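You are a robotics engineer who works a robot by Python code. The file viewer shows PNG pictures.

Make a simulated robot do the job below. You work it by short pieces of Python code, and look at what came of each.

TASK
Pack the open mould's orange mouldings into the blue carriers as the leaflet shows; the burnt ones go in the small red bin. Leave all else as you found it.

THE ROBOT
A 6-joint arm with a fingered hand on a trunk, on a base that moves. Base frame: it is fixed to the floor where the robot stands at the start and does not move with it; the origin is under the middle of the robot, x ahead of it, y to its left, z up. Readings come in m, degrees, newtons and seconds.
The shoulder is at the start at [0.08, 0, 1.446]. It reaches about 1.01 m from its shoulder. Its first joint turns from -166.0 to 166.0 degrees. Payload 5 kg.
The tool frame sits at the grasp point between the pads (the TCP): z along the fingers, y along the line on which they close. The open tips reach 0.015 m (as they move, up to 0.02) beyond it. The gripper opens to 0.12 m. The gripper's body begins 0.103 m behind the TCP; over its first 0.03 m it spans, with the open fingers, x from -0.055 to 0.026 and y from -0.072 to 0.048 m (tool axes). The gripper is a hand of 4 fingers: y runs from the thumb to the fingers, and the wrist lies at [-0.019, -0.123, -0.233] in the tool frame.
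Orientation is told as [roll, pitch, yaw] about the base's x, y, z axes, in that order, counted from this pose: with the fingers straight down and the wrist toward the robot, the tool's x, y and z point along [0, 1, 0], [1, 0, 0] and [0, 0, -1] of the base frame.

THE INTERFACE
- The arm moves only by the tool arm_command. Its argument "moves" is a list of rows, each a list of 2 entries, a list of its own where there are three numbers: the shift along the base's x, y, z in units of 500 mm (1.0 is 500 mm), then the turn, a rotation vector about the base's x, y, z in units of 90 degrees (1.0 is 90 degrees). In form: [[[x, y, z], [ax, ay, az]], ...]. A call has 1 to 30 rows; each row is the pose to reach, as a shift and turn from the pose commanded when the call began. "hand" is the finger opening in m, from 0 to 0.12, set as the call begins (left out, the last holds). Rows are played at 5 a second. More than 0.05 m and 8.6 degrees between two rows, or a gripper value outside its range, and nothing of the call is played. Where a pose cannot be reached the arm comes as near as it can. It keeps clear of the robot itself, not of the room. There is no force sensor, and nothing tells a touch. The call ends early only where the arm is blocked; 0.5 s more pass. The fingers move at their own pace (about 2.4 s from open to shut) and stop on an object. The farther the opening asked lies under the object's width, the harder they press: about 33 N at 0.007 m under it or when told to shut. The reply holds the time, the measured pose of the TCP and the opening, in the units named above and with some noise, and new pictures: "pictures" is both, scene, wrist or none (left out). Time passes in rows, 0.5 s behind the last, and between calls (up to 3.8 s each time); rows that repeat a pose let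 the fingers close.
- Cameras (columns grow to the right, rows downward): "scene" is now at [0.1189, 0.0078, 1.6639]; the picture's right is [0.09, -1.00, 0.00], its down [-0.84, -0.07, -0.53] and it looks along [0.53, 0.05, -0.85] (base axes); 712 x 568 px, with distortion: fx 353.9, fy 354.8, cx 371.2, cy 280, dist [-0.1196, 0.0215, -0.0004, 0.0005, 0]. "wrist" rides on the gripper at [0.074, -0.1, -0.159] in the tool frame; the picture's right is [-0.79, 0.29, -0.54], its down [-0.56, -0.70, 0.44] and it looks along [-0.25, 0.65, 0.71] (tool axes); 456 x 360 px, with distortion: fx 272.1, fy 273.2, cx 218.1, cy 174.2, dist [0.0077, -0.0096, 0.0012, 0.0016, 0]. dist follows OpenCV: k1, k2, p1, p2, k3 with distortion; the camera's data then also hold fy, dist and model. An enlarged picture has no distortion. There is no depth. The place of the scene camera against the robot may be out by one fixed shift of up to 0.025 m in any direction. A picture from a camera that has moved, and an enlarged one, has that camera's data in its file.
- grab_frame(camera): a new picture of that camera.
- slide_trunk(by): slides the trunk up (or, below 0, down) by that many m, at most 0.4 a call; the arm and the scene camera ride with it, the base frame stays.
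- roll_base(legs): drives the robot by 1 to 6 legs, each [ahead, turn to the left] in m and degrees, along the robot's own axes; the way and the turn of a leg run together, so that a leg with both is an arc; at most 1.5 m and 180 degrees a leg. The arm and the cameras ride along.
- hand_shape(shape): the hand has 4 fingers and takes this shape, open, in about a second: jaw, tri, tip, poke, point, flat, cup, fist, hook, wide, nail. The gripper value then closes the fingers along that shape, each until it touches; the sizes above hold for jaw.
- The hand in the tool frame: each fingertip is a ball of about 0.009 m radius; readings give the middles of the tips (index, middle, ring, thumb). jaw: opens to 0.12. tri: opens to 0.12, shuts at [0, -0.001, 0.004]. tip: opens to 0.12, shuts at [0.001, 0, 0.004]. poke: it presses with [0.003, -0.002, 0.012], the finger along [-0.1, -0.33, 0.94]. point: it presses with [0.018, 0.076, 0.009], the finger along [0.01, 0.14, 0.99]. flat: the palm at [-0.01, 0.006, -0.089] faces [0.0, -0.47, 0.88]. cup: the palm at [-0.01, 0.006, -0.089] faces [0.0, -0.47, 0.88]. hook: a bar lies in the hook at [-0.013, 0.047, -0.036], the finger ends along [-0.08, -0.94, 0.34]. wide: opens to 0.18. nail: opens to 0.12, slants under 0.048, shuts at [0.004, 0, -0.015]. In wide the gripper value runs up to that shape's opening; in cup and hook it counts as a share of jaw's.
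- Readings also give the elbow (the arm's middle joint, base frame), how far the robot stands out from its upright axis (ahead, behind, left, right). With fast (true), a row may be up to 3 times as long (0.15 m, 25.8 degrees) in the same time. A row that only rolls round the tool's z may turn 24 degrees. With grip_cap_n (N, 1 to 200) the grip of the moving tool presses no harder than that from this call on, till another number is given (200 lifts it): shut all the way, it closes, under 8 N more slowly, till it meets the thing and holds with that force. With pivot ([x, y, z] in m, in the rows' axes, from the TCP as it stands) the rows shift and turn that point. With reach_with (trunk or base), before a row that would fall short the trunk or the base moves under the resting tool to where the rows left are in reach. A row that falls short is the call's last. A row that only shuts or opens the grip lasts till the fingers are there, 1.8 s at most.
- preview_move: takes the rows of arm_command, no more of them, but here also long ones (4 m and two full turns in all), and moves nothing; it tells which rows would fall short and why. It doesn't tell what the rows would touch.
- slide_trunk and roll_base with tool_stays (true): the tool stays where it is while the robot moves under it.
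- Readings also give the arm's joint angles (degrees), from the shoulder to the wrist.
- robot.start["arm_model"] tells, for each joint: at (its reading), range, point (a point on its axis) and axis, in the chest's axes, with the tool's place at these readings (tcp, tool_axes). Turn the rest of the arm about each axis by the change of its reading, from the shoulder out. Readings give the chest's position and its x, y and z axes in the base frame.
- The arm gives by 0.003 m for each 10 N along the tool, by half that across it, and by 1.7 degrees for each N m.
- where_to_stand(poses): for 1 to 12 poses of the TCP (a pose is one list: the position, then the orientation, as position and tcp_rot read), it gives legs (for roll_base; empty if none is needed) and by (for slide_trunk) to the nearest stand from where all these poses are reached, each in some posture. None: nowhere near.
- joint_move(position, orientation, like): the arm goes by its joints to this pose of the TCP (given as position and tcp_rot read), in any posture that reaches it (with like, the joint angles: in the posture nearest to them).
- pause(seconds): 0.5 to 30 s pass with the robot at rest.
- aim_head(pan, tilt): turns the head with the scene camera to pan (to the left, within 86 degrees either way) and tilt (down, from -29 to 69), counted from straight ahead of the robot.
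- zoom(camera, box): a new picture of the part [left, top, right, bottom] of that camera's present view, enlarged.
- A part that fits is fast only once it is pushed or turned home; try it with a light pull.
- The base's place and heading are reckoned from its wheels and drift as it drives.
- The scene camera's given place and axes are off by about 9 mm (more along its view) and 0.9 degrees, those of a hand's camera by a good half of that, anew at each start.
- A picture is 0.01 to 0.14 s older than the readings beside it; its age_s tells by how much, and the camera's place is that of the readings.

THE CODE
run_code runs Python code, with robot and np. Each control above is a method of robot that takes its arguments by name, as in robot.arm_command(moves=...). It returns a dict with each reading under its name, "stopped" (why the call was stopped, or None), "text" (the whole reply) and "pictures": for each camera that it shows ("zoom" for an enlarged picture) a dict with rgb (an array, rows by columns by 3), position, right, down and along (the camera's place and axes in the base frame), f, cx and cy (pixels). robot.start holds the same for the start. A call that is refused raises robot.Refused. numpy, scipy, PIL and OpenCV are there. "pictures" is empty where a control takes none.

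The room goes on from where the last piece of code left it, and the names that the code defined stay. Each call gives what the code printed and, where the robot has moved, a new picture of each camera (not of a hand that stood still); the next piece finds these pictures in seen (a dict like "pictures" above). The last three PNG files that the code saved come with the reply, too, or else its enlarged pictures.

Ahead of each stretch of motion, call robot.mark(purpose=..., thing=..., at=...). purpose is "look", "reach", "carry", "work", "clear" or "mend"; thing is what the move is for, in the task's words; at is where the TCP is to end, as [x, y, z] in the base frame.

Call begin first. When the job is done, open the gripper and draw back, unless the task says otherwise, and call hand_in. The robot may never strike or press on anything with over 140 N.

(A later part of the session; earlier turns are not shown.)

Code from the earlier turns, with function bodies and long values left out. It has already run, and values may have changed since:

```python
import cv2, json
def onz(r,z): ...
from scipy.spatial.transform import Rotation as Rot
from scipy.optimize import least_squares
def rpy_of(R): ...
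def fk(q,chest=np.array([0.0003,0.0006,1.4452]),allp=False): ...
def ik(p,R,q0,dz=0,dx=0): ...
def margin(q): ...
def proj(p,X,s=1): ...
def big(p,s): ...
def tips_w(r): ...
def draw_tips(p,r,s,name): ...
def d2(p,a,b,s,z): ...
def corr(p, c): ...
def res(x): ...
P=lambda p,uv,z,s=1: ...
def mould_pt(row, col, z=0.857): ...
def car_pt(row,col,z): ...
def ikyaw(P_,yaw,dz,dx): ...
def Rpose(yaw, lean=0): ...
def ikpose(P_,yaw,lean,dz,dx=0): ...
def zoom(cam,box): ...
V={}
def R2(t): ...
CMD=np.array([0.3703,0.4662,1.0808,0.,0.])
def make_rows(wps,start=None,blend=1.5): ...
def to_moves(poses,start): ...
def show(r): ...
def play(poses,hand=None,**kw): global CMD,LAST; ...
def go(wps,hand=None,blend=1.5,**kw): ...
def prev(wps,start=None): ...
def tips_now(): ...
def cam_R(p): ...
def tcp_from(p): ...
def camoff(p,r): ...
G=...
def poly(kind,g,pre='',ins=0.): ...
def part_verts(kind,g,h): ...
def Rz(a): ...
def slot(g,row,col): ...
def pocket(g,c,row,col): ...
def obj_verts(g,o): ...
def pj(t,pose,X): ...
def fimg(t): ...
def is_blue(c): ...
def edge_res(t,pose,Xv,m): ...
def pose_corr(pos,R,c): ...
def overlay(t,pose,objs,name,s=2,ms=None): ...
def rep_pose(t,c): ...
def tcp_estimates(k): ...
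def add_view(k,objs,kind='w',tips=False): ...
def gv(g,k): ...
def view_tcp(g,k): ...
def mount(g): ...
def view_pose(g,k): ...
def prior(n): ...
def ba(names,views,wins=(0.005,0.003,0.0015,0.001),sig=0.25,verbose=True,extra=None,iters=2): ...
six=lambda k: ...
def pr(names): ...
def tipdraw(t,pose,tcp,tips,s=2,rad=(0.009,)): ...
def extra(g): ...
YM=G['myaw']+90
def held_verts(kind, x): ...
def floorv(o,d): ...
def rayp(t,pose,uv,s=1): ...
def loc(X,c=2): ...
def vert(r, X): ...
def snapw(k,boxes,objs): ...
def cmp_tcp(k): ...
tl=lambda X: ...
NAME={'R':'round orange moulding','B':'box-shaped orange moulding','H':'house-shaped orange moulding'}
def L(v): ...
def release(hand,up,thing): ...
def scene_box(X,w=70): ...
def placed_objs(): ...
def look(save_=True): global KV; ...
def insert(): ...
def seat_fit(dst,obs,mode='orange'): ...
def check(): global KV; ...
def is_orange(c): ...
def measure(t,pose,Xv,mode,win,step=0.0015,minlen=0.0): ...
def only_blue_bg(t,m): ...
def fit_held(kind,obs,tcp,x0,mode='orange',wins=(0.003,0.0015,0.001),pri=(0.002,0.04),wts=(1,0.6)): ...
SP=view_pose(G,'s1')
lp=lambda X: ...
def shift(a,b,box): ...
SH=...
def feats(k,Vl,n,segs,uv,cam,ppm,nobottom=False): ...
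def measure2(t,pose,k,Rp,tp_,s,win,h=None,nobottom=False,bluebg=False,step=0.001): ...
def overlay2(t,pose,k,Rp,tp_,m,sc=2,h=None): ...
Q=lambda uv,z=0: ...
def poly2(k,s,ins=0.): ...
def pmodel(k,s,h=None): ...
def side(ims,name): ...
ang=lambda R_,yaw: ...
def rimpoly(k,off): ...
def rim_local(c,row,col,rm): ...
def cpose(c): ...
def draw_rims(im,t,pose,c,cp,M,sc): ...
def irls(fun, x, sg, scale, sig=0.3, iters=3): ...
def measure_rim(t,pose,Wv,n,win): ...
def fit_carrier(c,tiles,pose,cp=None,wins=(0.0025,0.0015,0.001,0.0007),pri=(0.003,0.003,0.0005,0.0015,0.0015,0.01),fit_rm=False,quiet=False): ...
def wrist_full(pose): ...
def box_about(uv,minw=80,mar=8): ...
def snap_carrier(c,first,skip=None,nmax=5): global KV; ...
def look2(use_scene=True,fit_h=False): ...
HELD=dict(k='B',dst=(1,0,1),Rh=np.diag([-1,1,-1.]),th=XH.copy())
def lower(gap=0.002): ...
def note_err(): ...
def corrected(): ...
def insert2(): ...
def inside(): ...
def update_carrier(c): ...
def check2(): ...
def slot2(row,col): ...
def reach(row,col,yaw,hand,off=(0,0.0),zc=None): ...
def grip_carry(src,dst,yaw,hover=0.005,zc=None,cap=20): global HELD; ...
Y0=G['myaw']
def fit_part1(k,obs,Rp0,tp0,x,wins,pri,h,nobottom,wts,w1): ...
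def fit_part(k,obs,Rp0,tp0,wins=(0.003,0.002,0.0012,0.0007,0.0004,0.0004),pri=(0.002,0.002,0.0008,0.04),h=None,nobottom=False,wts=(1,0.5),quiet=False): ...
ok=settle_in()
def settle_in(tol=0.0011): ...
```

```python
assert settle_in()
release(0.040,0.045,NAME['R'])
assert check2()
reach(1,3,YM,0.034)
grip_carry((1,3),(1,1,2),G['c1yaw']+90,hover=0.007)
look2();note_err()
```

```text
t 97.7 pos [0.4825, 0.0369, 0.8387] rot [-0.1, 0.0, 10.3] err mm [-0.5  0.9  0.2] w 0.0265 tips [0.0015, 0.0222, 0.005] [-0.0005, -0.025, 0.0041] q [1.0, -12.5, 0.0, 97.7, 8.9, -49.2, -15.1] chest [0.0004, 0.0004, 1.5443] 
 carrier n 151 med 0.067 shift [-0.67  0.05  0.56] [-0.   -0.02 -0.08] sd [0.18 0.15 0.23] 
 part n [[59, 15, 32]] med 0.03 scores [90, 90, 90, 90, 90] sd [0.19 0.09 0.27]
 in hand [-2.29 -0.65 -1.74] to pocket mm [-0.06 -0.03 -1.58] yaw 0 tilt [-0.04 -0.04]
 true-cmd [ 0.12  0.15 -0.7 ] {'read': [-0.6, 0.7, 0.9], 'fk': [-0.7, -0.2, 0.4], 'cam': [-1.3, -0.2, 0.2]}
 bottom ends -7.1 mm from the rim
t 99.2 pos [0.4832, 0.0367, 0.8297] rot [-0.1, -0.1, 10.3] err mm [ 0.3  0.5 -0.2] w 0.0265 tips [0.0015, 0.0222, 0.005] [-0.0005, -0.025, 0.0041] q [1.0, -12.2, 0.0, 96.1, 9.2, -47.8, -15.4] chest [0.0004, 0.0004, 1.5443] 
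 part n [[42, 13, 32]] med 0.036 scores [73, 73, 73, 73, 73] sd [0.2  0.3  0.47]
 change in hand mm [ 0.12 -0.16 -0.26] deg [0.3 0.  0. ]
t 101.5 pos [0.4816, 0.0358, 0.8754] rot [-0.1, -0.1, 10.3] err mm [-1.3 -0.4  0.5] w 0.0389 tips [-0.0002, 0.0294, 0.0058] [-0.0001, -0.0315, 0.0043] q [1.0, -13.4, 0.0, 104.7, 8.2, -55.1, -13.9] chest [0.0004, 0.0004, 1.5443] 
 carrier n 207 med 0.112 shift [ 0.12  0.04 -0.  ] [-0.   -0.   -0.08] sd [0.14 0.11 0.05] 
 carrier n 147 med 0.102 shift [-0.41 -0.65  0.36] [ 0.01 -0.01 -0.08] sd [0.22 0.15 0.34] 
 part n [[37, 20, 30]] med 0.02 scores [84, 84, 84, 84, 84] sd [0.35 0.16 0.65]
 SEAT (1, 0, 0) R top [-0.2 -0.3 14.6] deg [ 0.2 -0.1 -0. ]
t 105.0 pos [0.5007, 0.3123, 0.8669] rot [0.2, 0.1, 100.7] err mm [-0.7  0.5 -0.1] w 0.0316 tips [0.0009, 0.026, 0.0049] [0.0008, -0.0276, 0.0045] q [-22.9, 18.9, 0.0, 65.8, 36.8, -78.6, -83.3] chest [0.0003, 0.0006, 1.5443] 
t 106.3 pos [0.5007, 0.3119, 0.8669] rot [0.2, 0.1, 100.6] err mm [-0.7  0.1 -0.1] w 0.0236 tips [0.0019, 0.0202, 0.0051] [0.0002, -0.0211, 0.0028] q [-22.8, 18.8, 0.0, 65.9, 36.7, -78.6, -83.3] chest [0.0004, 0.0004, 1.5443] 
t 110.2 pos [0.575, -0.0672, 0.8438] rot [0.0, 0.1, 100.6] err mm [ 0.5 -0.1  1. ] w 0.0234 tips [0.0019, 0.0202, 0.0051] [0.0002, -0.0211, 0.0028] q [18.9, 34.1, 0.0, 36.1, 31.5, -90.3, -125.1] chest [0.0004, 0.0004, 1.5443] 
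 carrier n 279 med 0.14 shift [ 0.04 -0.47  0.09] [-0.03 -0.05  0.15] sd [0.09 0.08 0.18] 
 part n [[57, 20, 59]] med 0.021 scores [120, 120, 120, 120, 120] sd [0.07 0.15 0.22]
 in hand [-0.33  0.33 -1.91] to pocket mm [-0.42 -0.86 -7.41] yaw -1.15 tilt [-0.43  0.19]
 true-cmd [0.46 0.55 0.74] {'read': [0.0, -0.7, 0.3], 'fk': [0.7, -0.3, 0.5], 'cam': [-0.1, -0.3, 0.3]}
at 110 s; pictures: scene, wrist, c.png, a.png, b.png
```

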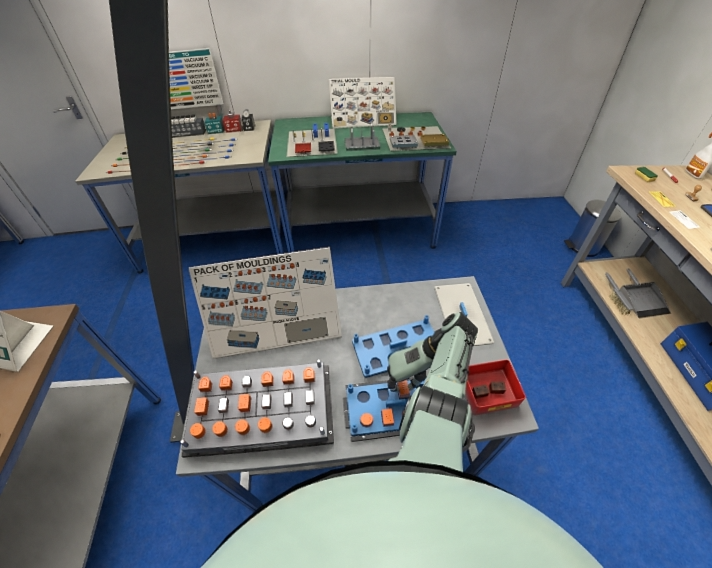

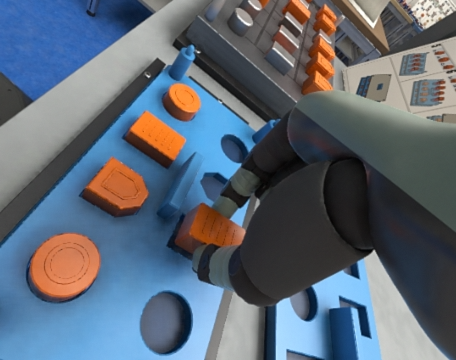

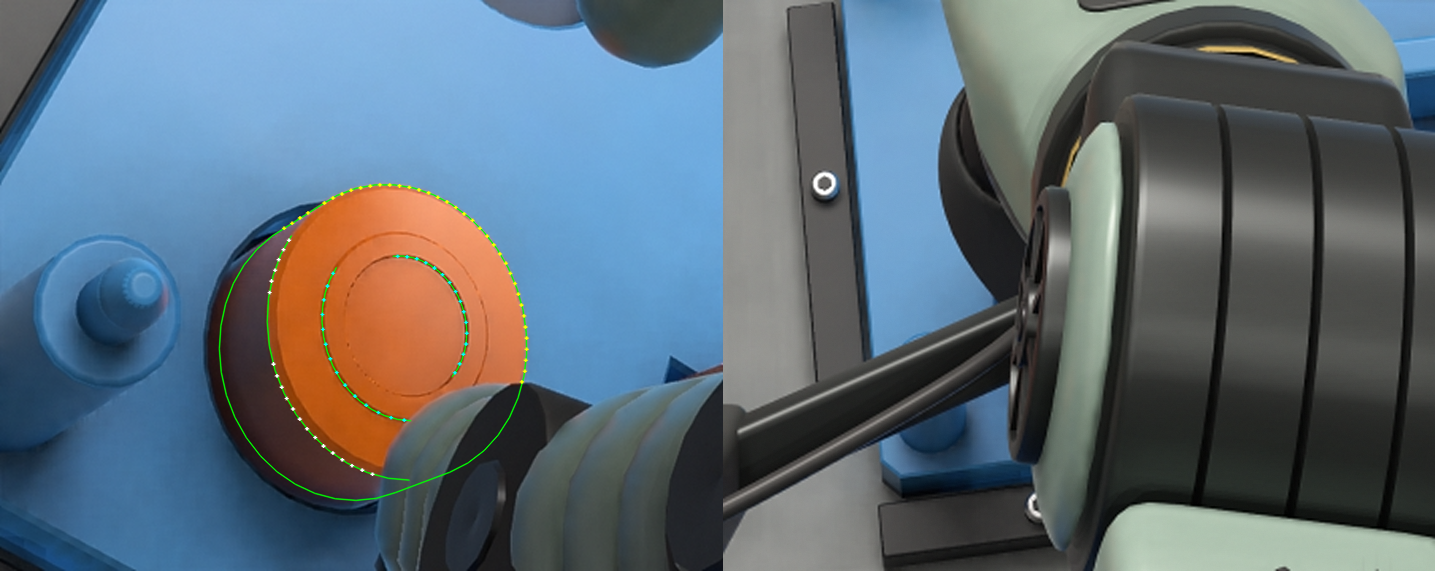

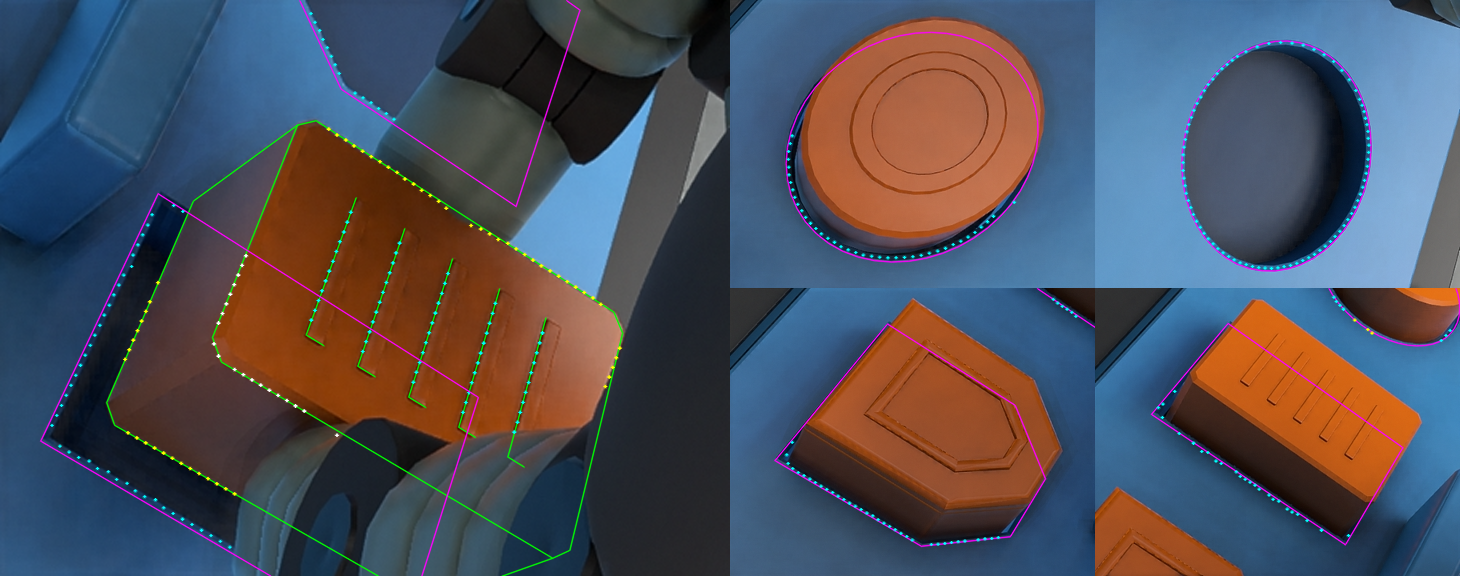

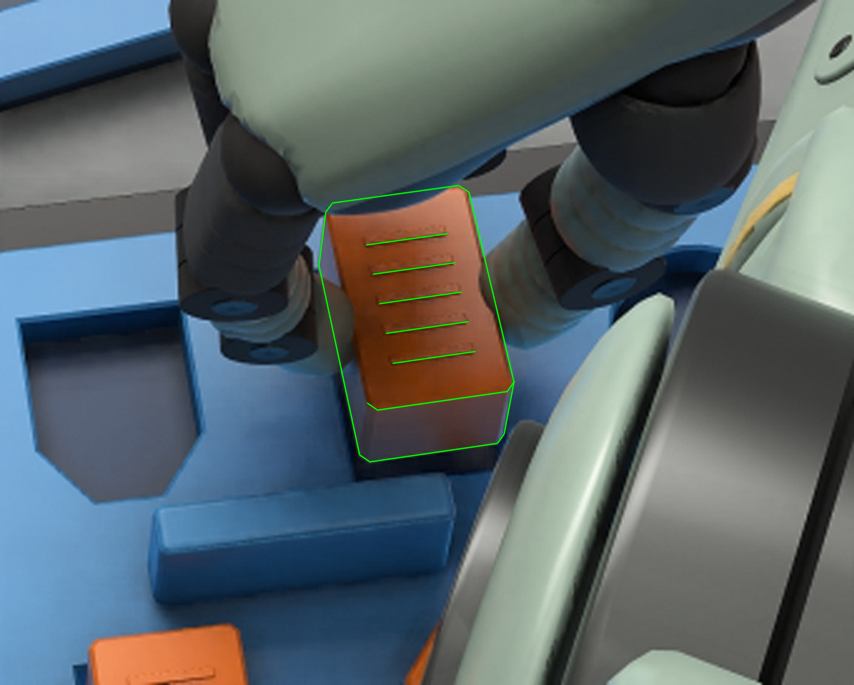

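```python
def to_moves(poses,start):
    Rs=Rpose(start[3],start[4]);m=[]
    for p in poses:
        rv=np.radians([0,0,p[3]-start[3]]) if abs(p[4])+abs(start[4])<1e-9 else Rot.from_matrix(Rpose(p[3],p[4])@Rs.T).as_rotvec()
        m.append([list(map(float,(p[:3]-start[:3])/0.5)),list(map(float,rv/(np.pi/2)))])
    return m
assert settle_in()
release(0.032,0.045,NAME['B'])
assert check2()
reach(2,3,YM,0.035,off=(0.001,0))
c_=pocket(G,1,1,1)[1]
prev([[CMD[0],CMD[1],0.915,YM,0],[c_[0],c_[1],0.904,G['c1yaw']-90,0],[c_[0],c_[1],0.829,G['c1yaw']-90,0]])
```

```text
t 111.1 pos [0.5746, -0.0664, 0.8378] rot [0.0, 0.1, 99.2] err mm [0.3 1.1 0.4] w 0.0233 tips [0.0019, 0.0202, 0.0051] [0.0002, -0.0211, 0.0028] q [19.1, 34.6, 0.0, 33.4, 31.9, -88.0, -125.3] chest [0.0006, 0.0002, 1.5458] 
 carrier n 268 med 0.138 shift [-0.59 -0.28 -0.22] [-0.02 -0.05  0.2 ] sd [0.1  0.08 0.19] 
 part n [[50, 18, 59]] med 0.015 scores [114, 114, 114, 114, 114] sd [0.1  0.2  0.28]
 in hand [-0.42  0.48 -1.71] to pocket mm [-0.19 -0.71 -1.15] yaw 0.23 tilt [-0.42 -0.04]
 true-cmd [0.36 0.67 0.1 ] {'read': [-0.0, 0.4, 0.3], 'fk': [-0.3, 0.1, -1.1], 'cam': [-1.6, -1.0, 0.0]}
 bottom ends -7.0 mm from the rim
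t 112.4 pos [0.5751, -0.068, 0.8297] rot [0.0, 0.1, 99.3] err mm [ 0.9 -0.4  0.5] w 0.0236 tips [0.0019, 0.0202, 0.0051] [0.0013, -0.0206, 0.0027] q [19.2, 36.6, 0.0, 28.2, 32.0, -85.3, -127.1] chest [0.0004, 0.0001, 1.5458] 
 part n [[35, 19, 59]] med 0.014 scores [101, 101, 101, 101, 101] sd [0.24 0.32 0.51]
 change in hand mm [-0.06  0.1   0.2 ] deg [ 0.1 -0.2  0.2]
t 114.5 pos [0.5738, -0.0664, 0.8733] rot [-0.1, 0.2, 99.2] err mm [-0.4  1.2 -0.9] w 0.0334 tips [0.0012, 0.026, 0.0055] [-0.0001, -0.0258, 0.0033] q [19.2, 30.2, 0.0, 48.1, 32.1, -96.7, -119.9] chest [0.0006, 0.0001, 1.5457] 
 carrier n 334 med 0.119 shift [-1.44  0.08 -0.  ] [0.   0.   0.08] sd [0.07 0.06 0.05] 
 carrier n 254 med 0.085 shift [ 0.55 -0.53  0.46] [-0.04 -0.01  0.47] sd [0.11 0.1  0.23] 
 part n [[36, 37, 55]] med 0.008 scores [69, 125, 125, 125, 69] sd [0.19 0.35 0.69]
 SEAT (1, 1, 2) B top [-0.8  0.2 13.7] deg [ 0.2  0.2 -1.2]
t 117.8 pos [0.5672, 0.3251, 0.8682] rot [0.0, -0.1, 100.7] err mm [-0.1  1.   1.2] w 0.0358 tips [0.0006, 0.0269, 0.0047] [0.0004, -0.0281, 0.003] q [-21.4, 32.2, 0.0, 43.4, 38.5, -72.1, -90.5] chest [0.0006, 0.0001, 1.5457] 
27 every row is in reach
fingertips at the last pose, as now bent (base frame): [[0.568, -0.037, 0.824], [0.551, -0.007, 0.884], [0.529, -0.008, 0.895], [0.557, 0.017, 0.826]]
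at 118 s; pictures: scene, wrist, a.png, c.png
```

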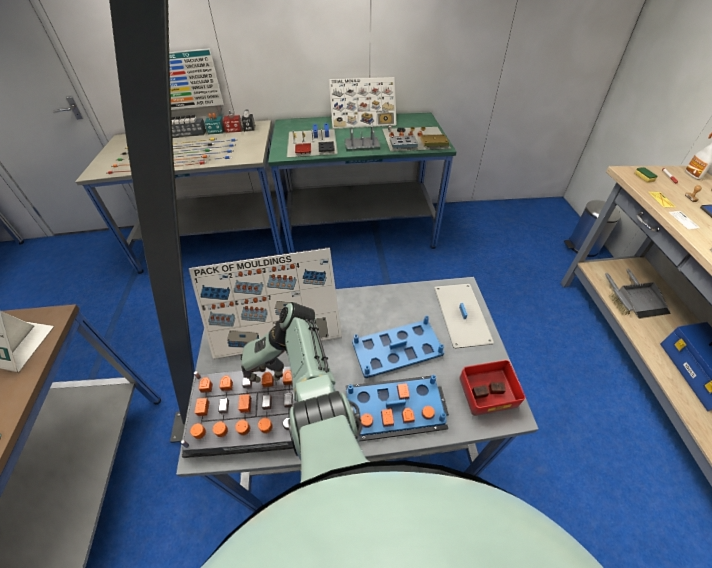

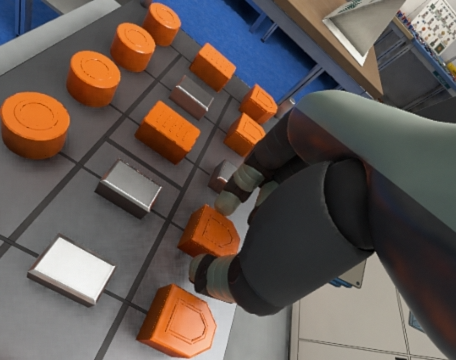

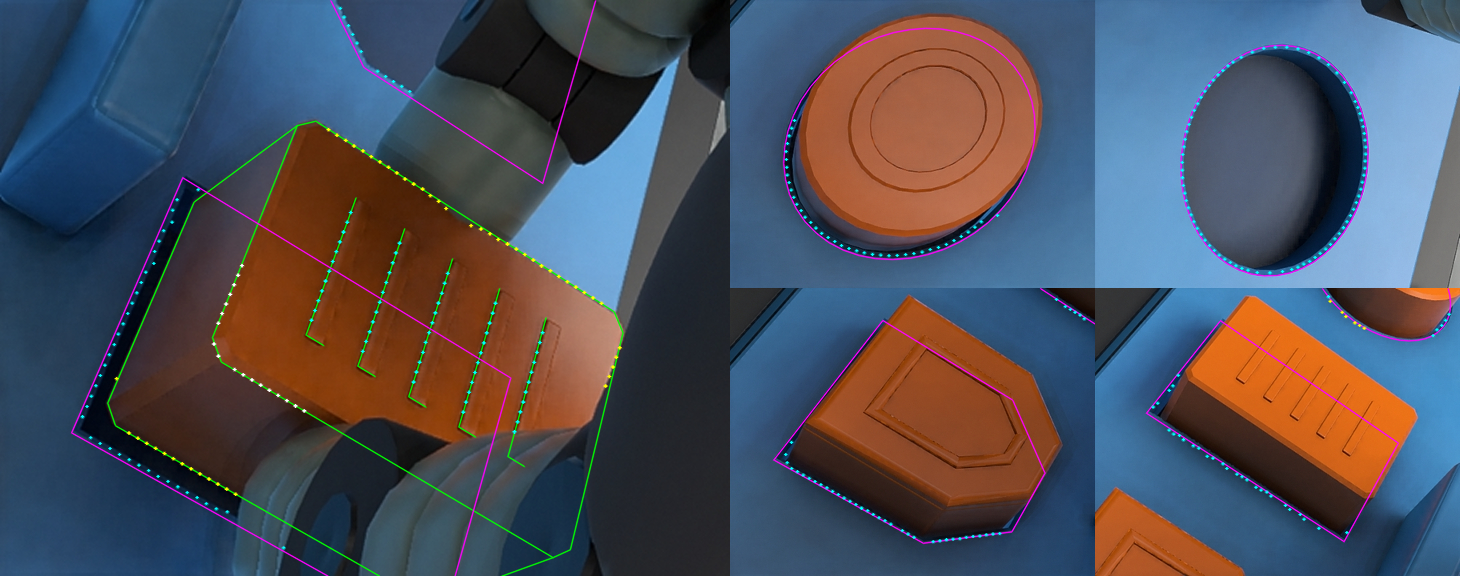

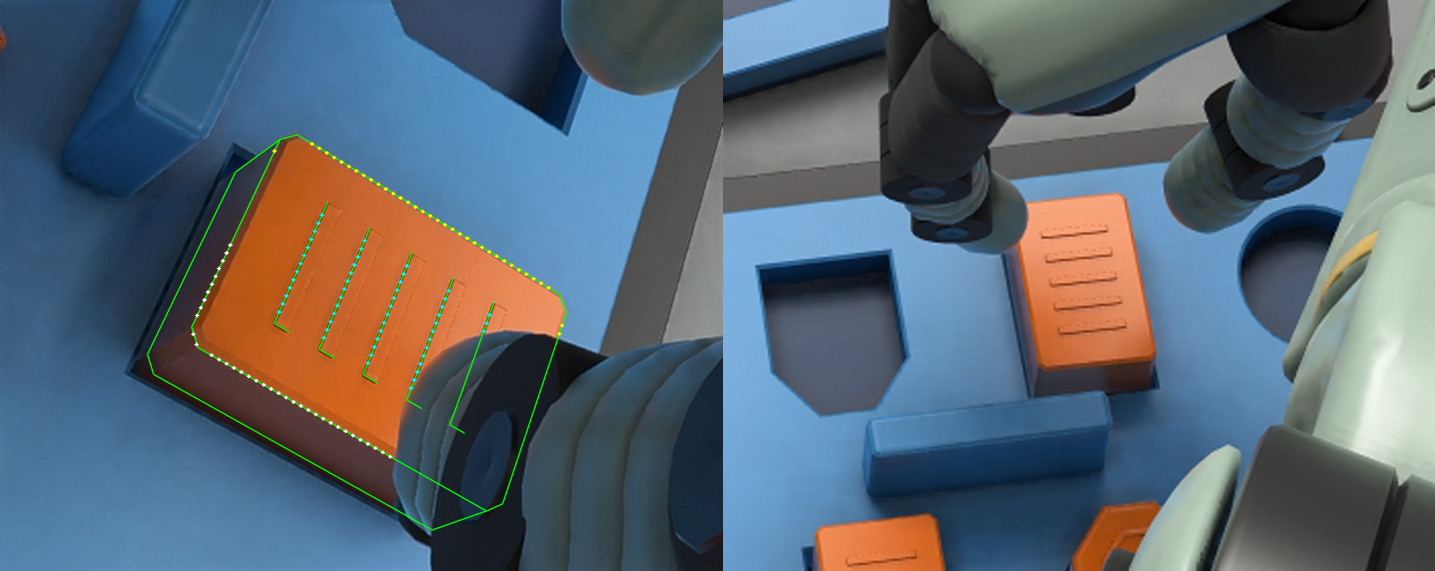

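```python
SP0=view_pose(G,'s1');TO=V['s1'][2]
SCREWS=[(146,479),(36,314),(109,145),(517,97),(642,239),(598,420)]
def anchor():
    global SP
    t=zoom('scene',[342,362,452,450]);d=[]
    for u,v in SCREWS:
        try:
            s_,cc=shift(TO,t,(u-12,v-12,u+12,v+12))
            if cc>0.93 and np.abs(s_).max()<6: d.append((u,v,*s_))
        except cv2.error: pass
    dz=t['position'][2]-TO['position'][2]
    if len(d)>=1:
        d=np.array(d);X=np.array([onz(rayp(TO,SP0,q[:2]),0.812) for q in d])
        f=lambda x: np.r_[(pj(TO,(SP0[0]+x,SP0[1]),X)[0]-d[:,:2]-d[:,2:]).ravel()/0.15,x[:2]/0.0005,(x[2]-dz)/0.001]
        x=least_squares(f,np.zeros(3),x_scale=1e-3).x;SP=(SP0[0]+x,SP0[1]);print(' scene cam moved',(x*1000).round(2),'reported',((t['position']-TO['position'])*1000).round(1),len(d))
    return t
def update_carrier(c):
    t=anchor();cp,M=fit_carrier(c,[t],SP,pri=(0.002,0.002,0.00005,0.0002,0.0002,0.01))
    n=sum(len(m['E']) for _,_,_,m,_ in M)
    if n>100:
        G['c%dx'%c],G['c%dy'%c]=map(float,cp[0][:2]);G['c%dyaw'%c]=float(np.degrees(np.arctan2(cp[1][1,0],cp[1][0,0])))
    print(' carrier at',round(G['c%dx'%c],4),round(G['c%dy'%c],4),round(G['c%dyaw'%c],2))
def is_orange(c): return (c[...,0]>c[...,1]*1.1+4)&(c[...,0]>35)
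update_carrier(1)
grip_carry((2,3),(1,1,1),G['c1yaw']-90+0.5,hover=0.007)
look2();note_err()
```

```text
scene cam moved [ 0.12 -0.11  2.61] reported [ 0.3 -0.3  2.8] 5
 carrier n 378 med 0.123 shift [ 1.21 -0.34  0.  ] [-0.   -0.   -0.02] sd [0.07 0.05 0.05] 
 carrier at 0.5339 -0.0455 10.48
t 119.1 pos [0.5672, 0.3252, 0.8682] rot [-0.1, 0.0, 100.7] err mm [-0.1  1.1  1.2] w 0.0242 tips [0.0023, 0.0191, 0.0052] [-0.0005, -0.0234, 0.0032] q [-21.4, 32.1, 0.0, 43.5, 38.4, -72.1, -90.5] chest [0.0005, 0.0002, 1.5457] 
t 126.0 pos [0.5647, -0.012, 0.8433] rot [-0.1, 0.3, -78.8] err mm [-0.1 -1.9  0.5] w 0.0239 tips [-0.0001, 0.02, 0.005] [0.0015, -0.0223, 0.0025] q [-13.3, 11.8, 0.0, 71.3, -36.8, -85.8, 96.0] chest [0.0005, 0.0002, 1.5457] 
 carrier n 231 med 0.051 shift [-0.17 -0.12  0.47] [-0.01 -0.01  0.  ] sd [0.09 0.12 0.19] 
 part n [[80, 0, 47]] med 0.024 scores [113, 113, 113, 113, 113] sd [0.08 0.16 0.23]
 in hand [-0.23 -0.54 -1.32] to pocket mm [-0.31  0.25 -5.73] yaw 0.25 tilt [-0.56 -0.13]
 true-cmd [-0.06 -1.33 -0.39] {'read': [-0.0, -0.6, 0.9], 'fk': [0.1, 0.1, -0.0], 'cam': [-0.8, -1.3, 0.6]}
at 126 s; pictures: scene, wrist, a.png, b.png
```

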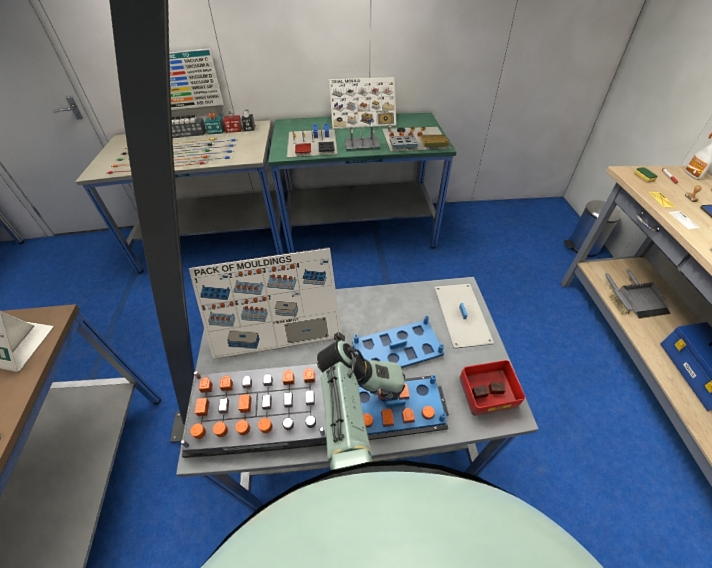

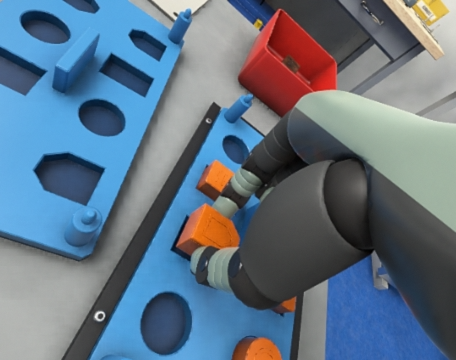

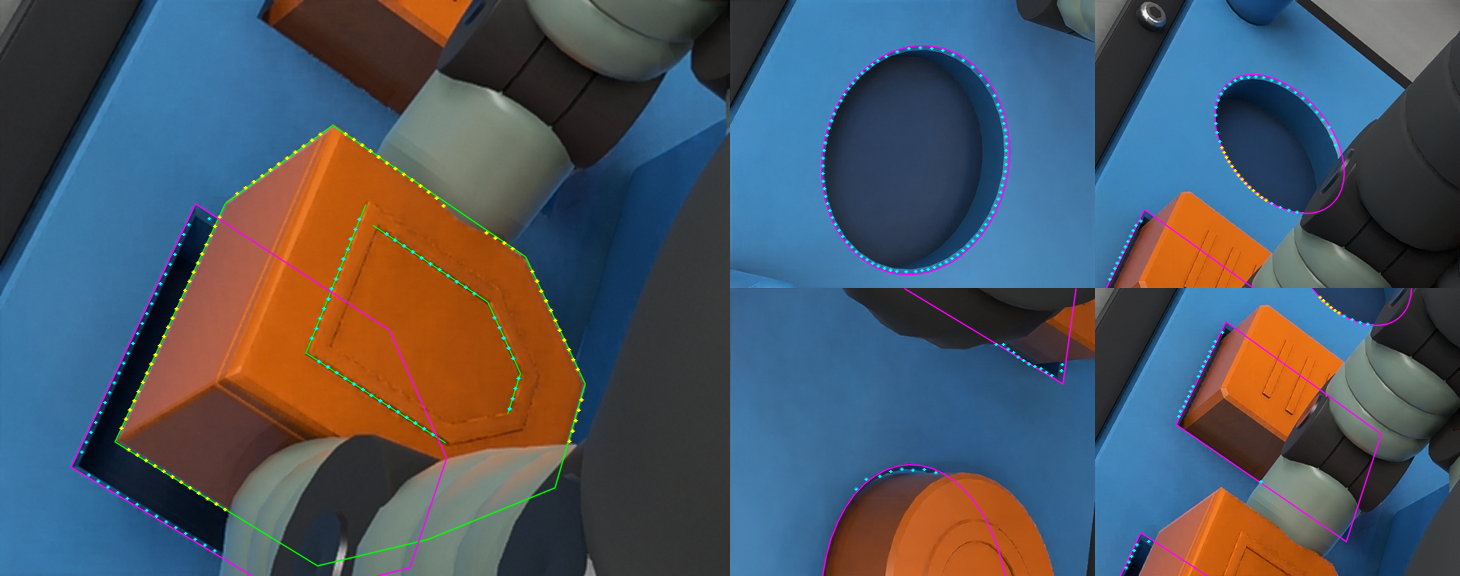

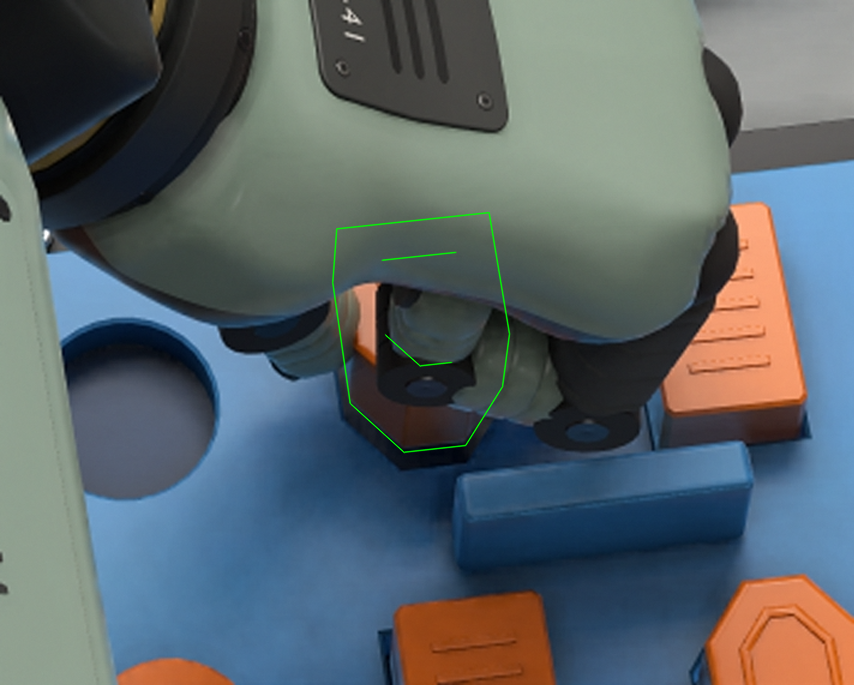

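```python
assert settle_in()
release(0.034,0.045,NAME['H'])
assert check2()
reach(0,3,Y0,0.040,off=(0.0003,0))
grip_carry((0,3),(1,1,0),G['c1yaw'],hover=0.007)
look2();note_err()
```

```text
t 126.7 pos [0.5647, -0.0115, 0.8378] rot [-0.1, 0.3, -78.8] err mm [ 0.4 -1.  -1.3] w 0.0239 tips [-0.0001, 0.02, 0.005] [0.0015, -0.0223, 0.0025] q [-13.3, 12.0, 0.0, 70.3, -36.9, -85.2, 96.5] chest [0.0005, 0.0002, 1.5457] 
 carrier n 216 med 0.043 shift [-0.2   0.11  0.05] [ 0.01 -0.01  0.05] sd [0.09 0.12 0.19] 
 part n [[80, 0, 47]] med 0.023 scores [117, 117, 117, 117, 117] sd [0.07 0.15 0.22]
 in hand [-0.31 -0.4  -1.09] to pocket mm [-0.14  0.51 -1.21] yaw 0.15 tilt [-0.54 -0.08]
 true-cmd [ 0.24 -0.98 -0.94] {'read': [0.2, -0.0, -0.3], 'fk': [0.4, -0.1, 0.2], 'cam': [-1.1, -0.4, -0.6]}
 bottom ends -7.7 mm from the rim
t 128.3 pos [0.5637, -0.0111, 0.8309] rot [0.1, 0.2, -78.4] err mm [-0.5 -0.7  0.7] w 0.0239 tips [-0.0001, 0.02, 0.005] [0.0015, -0.0223, 0.0025] q [-13.4, 12.1, 0.0, 68.7, -37.0, -83.6, 97.0] chest [0.0005, 0.0003, 1.5457] 
 part n [[41, 0, 47]] med 0.023 scores [77, 77, 77, 77, 77] sd [0.21 0.32 0.5 ]
 change in hand mm [ 0.14 -0.26 -0.5 ] deg [ 0.4  0.  -0.1]
t 130.4 pos [0.5646, -0.01, 0.8745] rot [0.1, 0.2, -78.5] err mm [ 0.4  0.4 -0.7] w 0.0341 tips [0.0017, 0.026, 0.0055] [-0.0001, -0.0272, 0.0038] q [-13.5, 10.6, 0.0, 78.3, -36.7, -90.2, 92.3] chest [0.0006, 0.0002, 1.5457] 
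 scene cam moved [-0.11 -0.09  2.97] reported [ 0.2 -0.3  2.8] 3
 carrier n 273 med 0.176 shift [-0.02  0.18  0.  ] [-0.   -0.    0.04] sd [0.09 0.07 0.05] 
 carrier at 0.5338 -0.0453 10.52
 carrier n 232 med 0.084 shift [ 0.75 -0.38  0.42] [ 0.01 -0.    0.13] sd [0.09 0.12 0.23] 
 part n [[36, 0, 46]] med 0.017 scores [78, 78, 78, 78, 78] sd [0.19 0.48 0.89]
 SEAT (1, 1, 1) H top [ 0.6 -0.3 14. ] deg [ 0.1 -0.1 -0. ]
t 134.0 pos [0.4344, 0.2986, 0.868] rot [0.2, -0.1, 10.7] err mm [-0.1 -1.1  1. ] w 0.0382 tips [0.0, 0.0279, 0.0051] [0.0004, -0.03, 0.0027] q [-47.3, -4.1, 0.0, 94.3, -24.2, -61.1, 43.1] chest [0.0004, 0.0004, 1.5457] 
t 135.3 pos [0.4345, 0.2985, 0.8683] rot [0.2, -0.2, 10.7] err mm [-0.  -1.2  1.3] w 0.029 tips [0.0004, 0.0217, 0.0053] [-0.0001, -0.0254, 0.0033] q [-47.3, -4.2, 0.0, 94.4, -24.2, -61.1, 43.1] chest [0.0004, 0.0003, 1.5457] 
t 138.5 pos [0.5534, 0.0466, 0.8431] rot [0.0, 0.2, 10.7] err mm [ 0.3 -0.7  0.3] w 0.0289 tips [0.0004, 0.0217, 0.0053] [-0.0001, -0.0254, 0.0033] q [-0.8, -2.6, 0.0, 88.7, 7.7, -49.9, -12.9] chest [0.0006, 0.0003, 1.5457] 
 carrier n 192 med 0.046 shift [-0.14 -0.    0.18] [-0.02 -0.01 -0.25] sd [0.16 0.17 0.25] 
 part n [[71, 19, 27]] med 0.031 scores [98, 98, 98, 98, 98] sd [0.15 0.07 0.22]
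 in hand [ 0.41 -0.43 -1.6 ] to pocket mm [ 1.01 -0.15 -6.12] yaw 0 tilt [-0.28  0.36]
 true-cmd [ 0.26 -0.62 -0.32] {'read': [0.0, -0.1, 0.6], 'fk': [0.5, 0.1, -0.1], 'cam': [-0.9, -0.7, -0.0]}
at 139 s; pictures: scene, wrist, c.png, a.png, b.png
```

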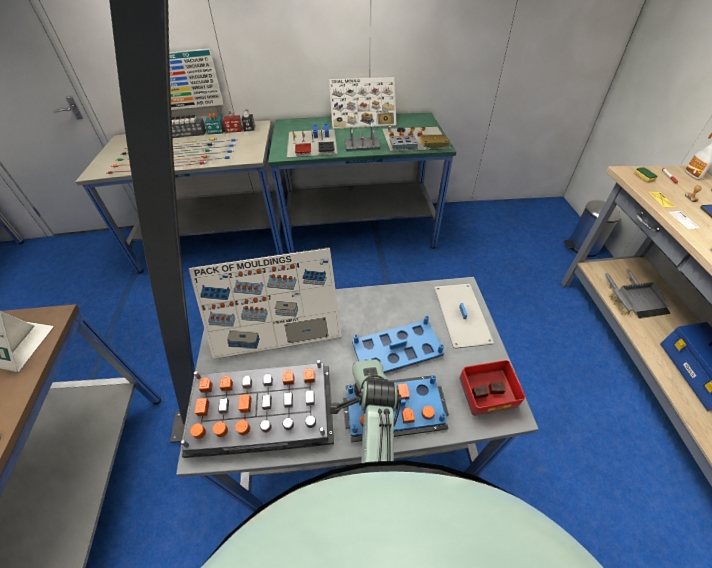

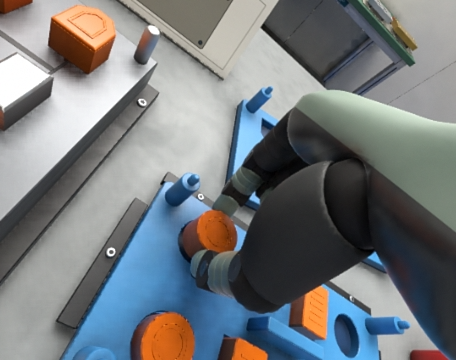

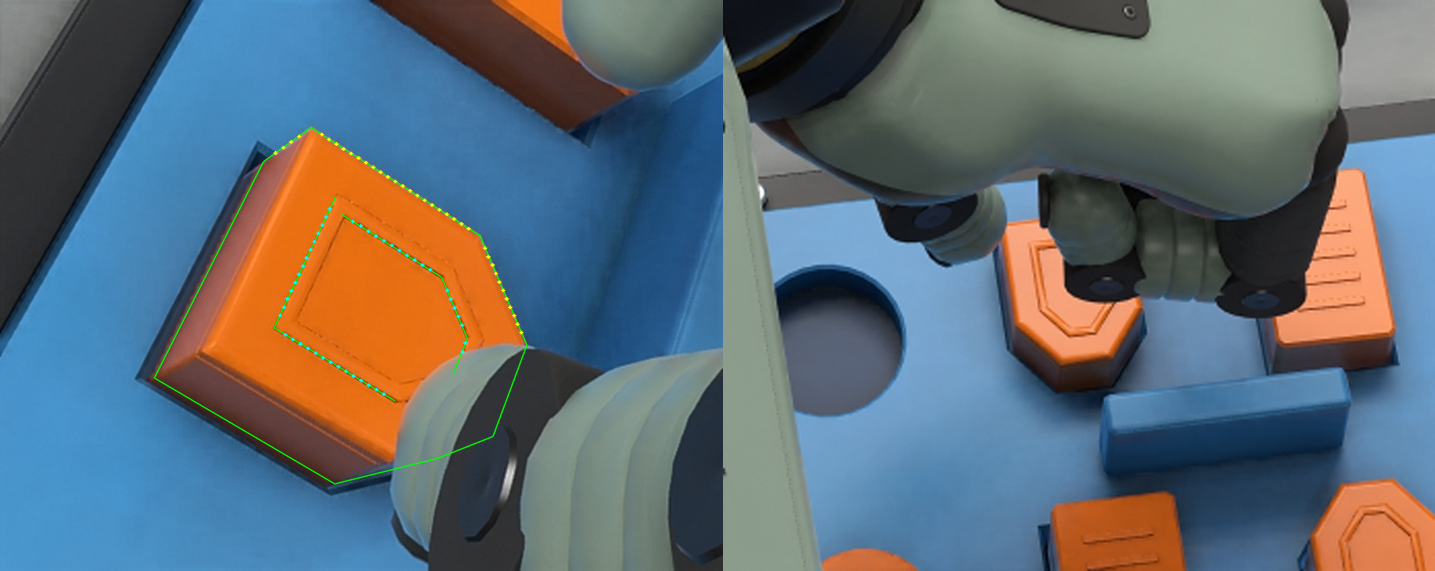

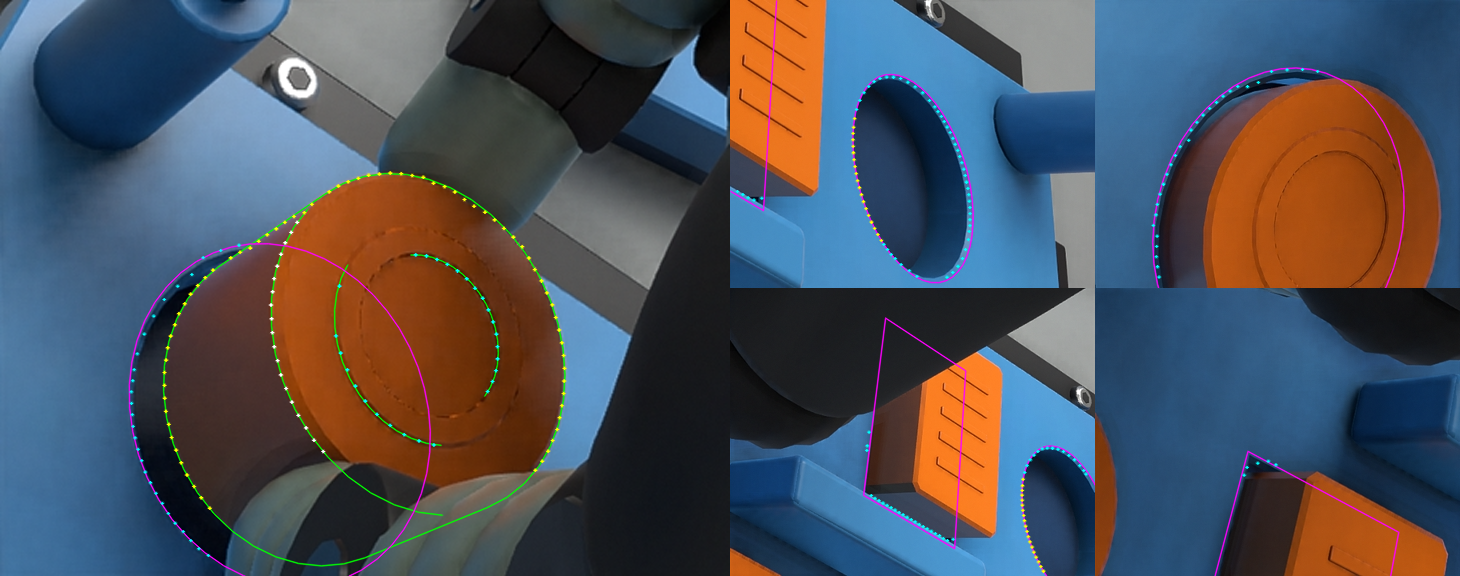

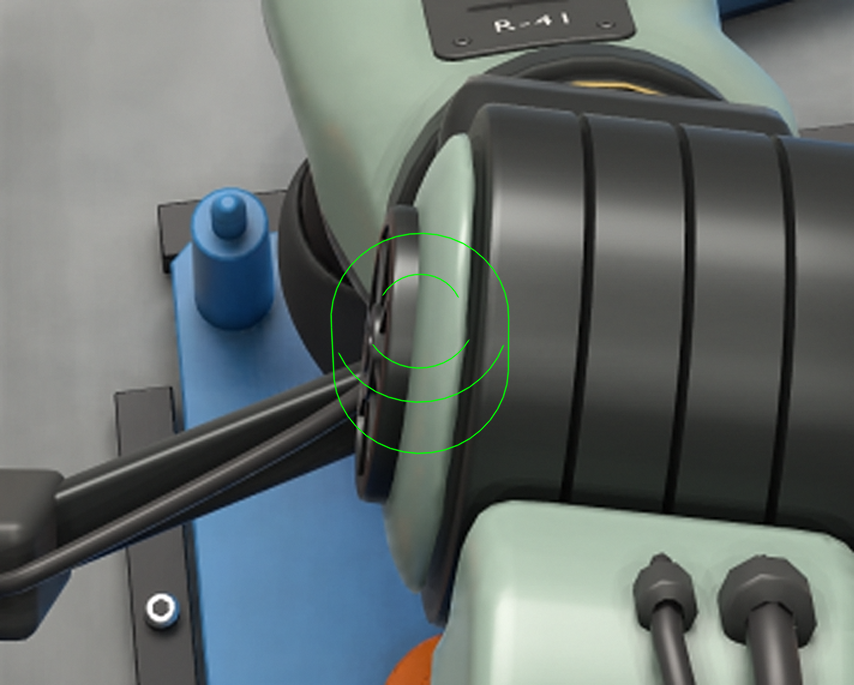

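```python
assert settle_in()
release(0.040,0.045,NAME['R'])
assert check2()
reach(0,1,Y0,0.040,off=(0.0003,0))
grip_carry((0,1),(1,1,3),G['c1yaw'],hover=0.007)
look2();note_err()
```

```text
t 139.2 pos [0.5537, 0.0459, 0.8402] rot [-0.1, 0.1, 10.7] err mm [-0.4 -1.   1.5] w 0.0289 tips [0.0004, 0.0217, 0.0053] [-0.0001, -0.0254, 0.0033] q [-0.9, -2.4, 0.0, 87.8, 7.7, -49.2, -13.0] chest [0.0007, 0.0003, 1.5457] 
 carrier n 189 med 0.056 shift [-0.3  -0.19  0.4 ] [-0.04 -0.02 -0.24] sd [0.17 0.18 0.25] 
 part n [[70, 17, 28]] med 0.029 scores [98, 98, 98, 98, 98] sd [0.15 0.08 0.23]
 in hand [ 0.39 -0.39 -1.55] to pocket mm [-0.25 -0.27 -2.28] yaw 0 tilt [-0.29  0.29]
 true-cmd [ 0.4  -0.09  0.  ] {'read': [-0.8, -0.9, 1.5], 'fk': [0.0, 0.5, -0.4], 'cam': [0.0, -0.5, 0.5]}
 bottom ends -7.0 mm from the rim
t 140.8 pos [0.5544, 0.0464, 0.8294] rot [-0.1, 0.1, 10.7] err mm [ 0.4 -0.3 -0. ] w 0.0283 tips [0.0004, 0.0217, 0.0053] [0.0017, -0.0234, 0.0033] q [-0.8, -2.1, 0.0, 85.9, 8.0, -47.6, -13.4] chest [0.0004, 0.0003, 1.5457] 
 part n [[43, 18, 30]] med 0.029 scores [78, 78, 78, 78, 78] sd [0.19 0.3  0.46]
 change in hand mm [ 0.48  0.06 -0.09] deg [-0.   0.4 -0. ]
t 143.1 pos [0.5538, 0.0462, 0.8745] rot [-0.1, 0.1, 10.6] err mm [-0.2 -0.5  0.1] w 0.0414 tips [-0.0003, 0.029, 0.0047] [-0.0001, -0.0306, 0.0036] q [-0.7, -3.2, 0.0, 94.7, 7.1, -55.2, -12.1] chest [0.0004, 0.0002, 1.5457] 
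 scene cam moved [-0.03 -0.1   2.82] reported [ 0.1 -0.2  2.8] 4
 carrier n 152 med 0.072 shift [ 0.39 -0.09  0.  ] [-0.   -0.   -0.21] sd [0.18 0.08 0.05] 
 carrier at 0.5342 -0.0454 10.31
 carrier n 123 med 0.053 shift [-0.85 -0.08 -0.14] [-0.    0.01  0.15] sd [0.17 0.2  0.28] 
 part n [[37, 27, 30]] med 0.018 scores [89, 89, 89, 89, 89] sd [0.33 0.15 0.62]
 SEAT (1, 1, 0) R top [-0.7 -0.2 14.3] deg [-0.2  0.1  0. ]
t 146.1 pos [0.4117, 0.4175, 0.8655] rot [-0.1, 0.1, 10.7] err mm [-0.8 -0.1 -1.5] w 0.0414 tips [-0.0003, 0.029, 0.0047] [-0.0001, -0.0306, 0.0036] q [-60.3, 8.1, 0.0, 80.1, -30.2, -65.6, 56.7] chest [0.0004, 0.0005, 1.5457] 
t 147.4 pos [0.4118, 0.4176, 0.8658] rot [-0.1, 0.1, 10.7] err mm [-0.7 -0.  -1.2] w 0.0289 tips [0.0009, 0.0216, 0.0046] [-0.0001, -0.0237, 0.0031] q [-60.2, 8.1, 0.0, 80.1, -30.2, -65.6, 56.7] chest [0.0005, 0.0005, 1.5457] 
t 152.3 pos [0.5836, -0.1243, 0.8423] rot [-0.1, 0.1, 10.3] err mm [-1.4 -0.2 -0.5] w 0.0285 tips [0.001, 0.0241, 0.0045] [0.0005, -0.0238, 0.0028] q [23.2, 6.8, 0.0, 77.7, 23.8, -54.9, -42.2] chest [0.0004, 0.0001, 1.5457] 
 carrier n 245 med 0.037 shift [-0.67 -0.11 -0.1 ] [-0.   -0.01  0.19] sd [0.08 0.06 0.22] 
 part n [[69, 18, 30]] med 0.041 scores [95, 95, 95, 95, 95] sd [0.17 0.08 0.25]
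 in hand [-1.44  0.02 -2.39] to pocket mm [ 0.24  1.72 -6.72] yaw 0 tilt [-0.02  0.21]
 true-cmd [ 0.08 -0.61 -0.46] {'read': [-1.4, 0.4, -0.0], 'fk': [-0.6, -0.7, -0.7], 'cam': [-0.6, -0.8, -0.2]}
at 152 s; pictures: scene, wrist, c.png, a.png, b.png
```

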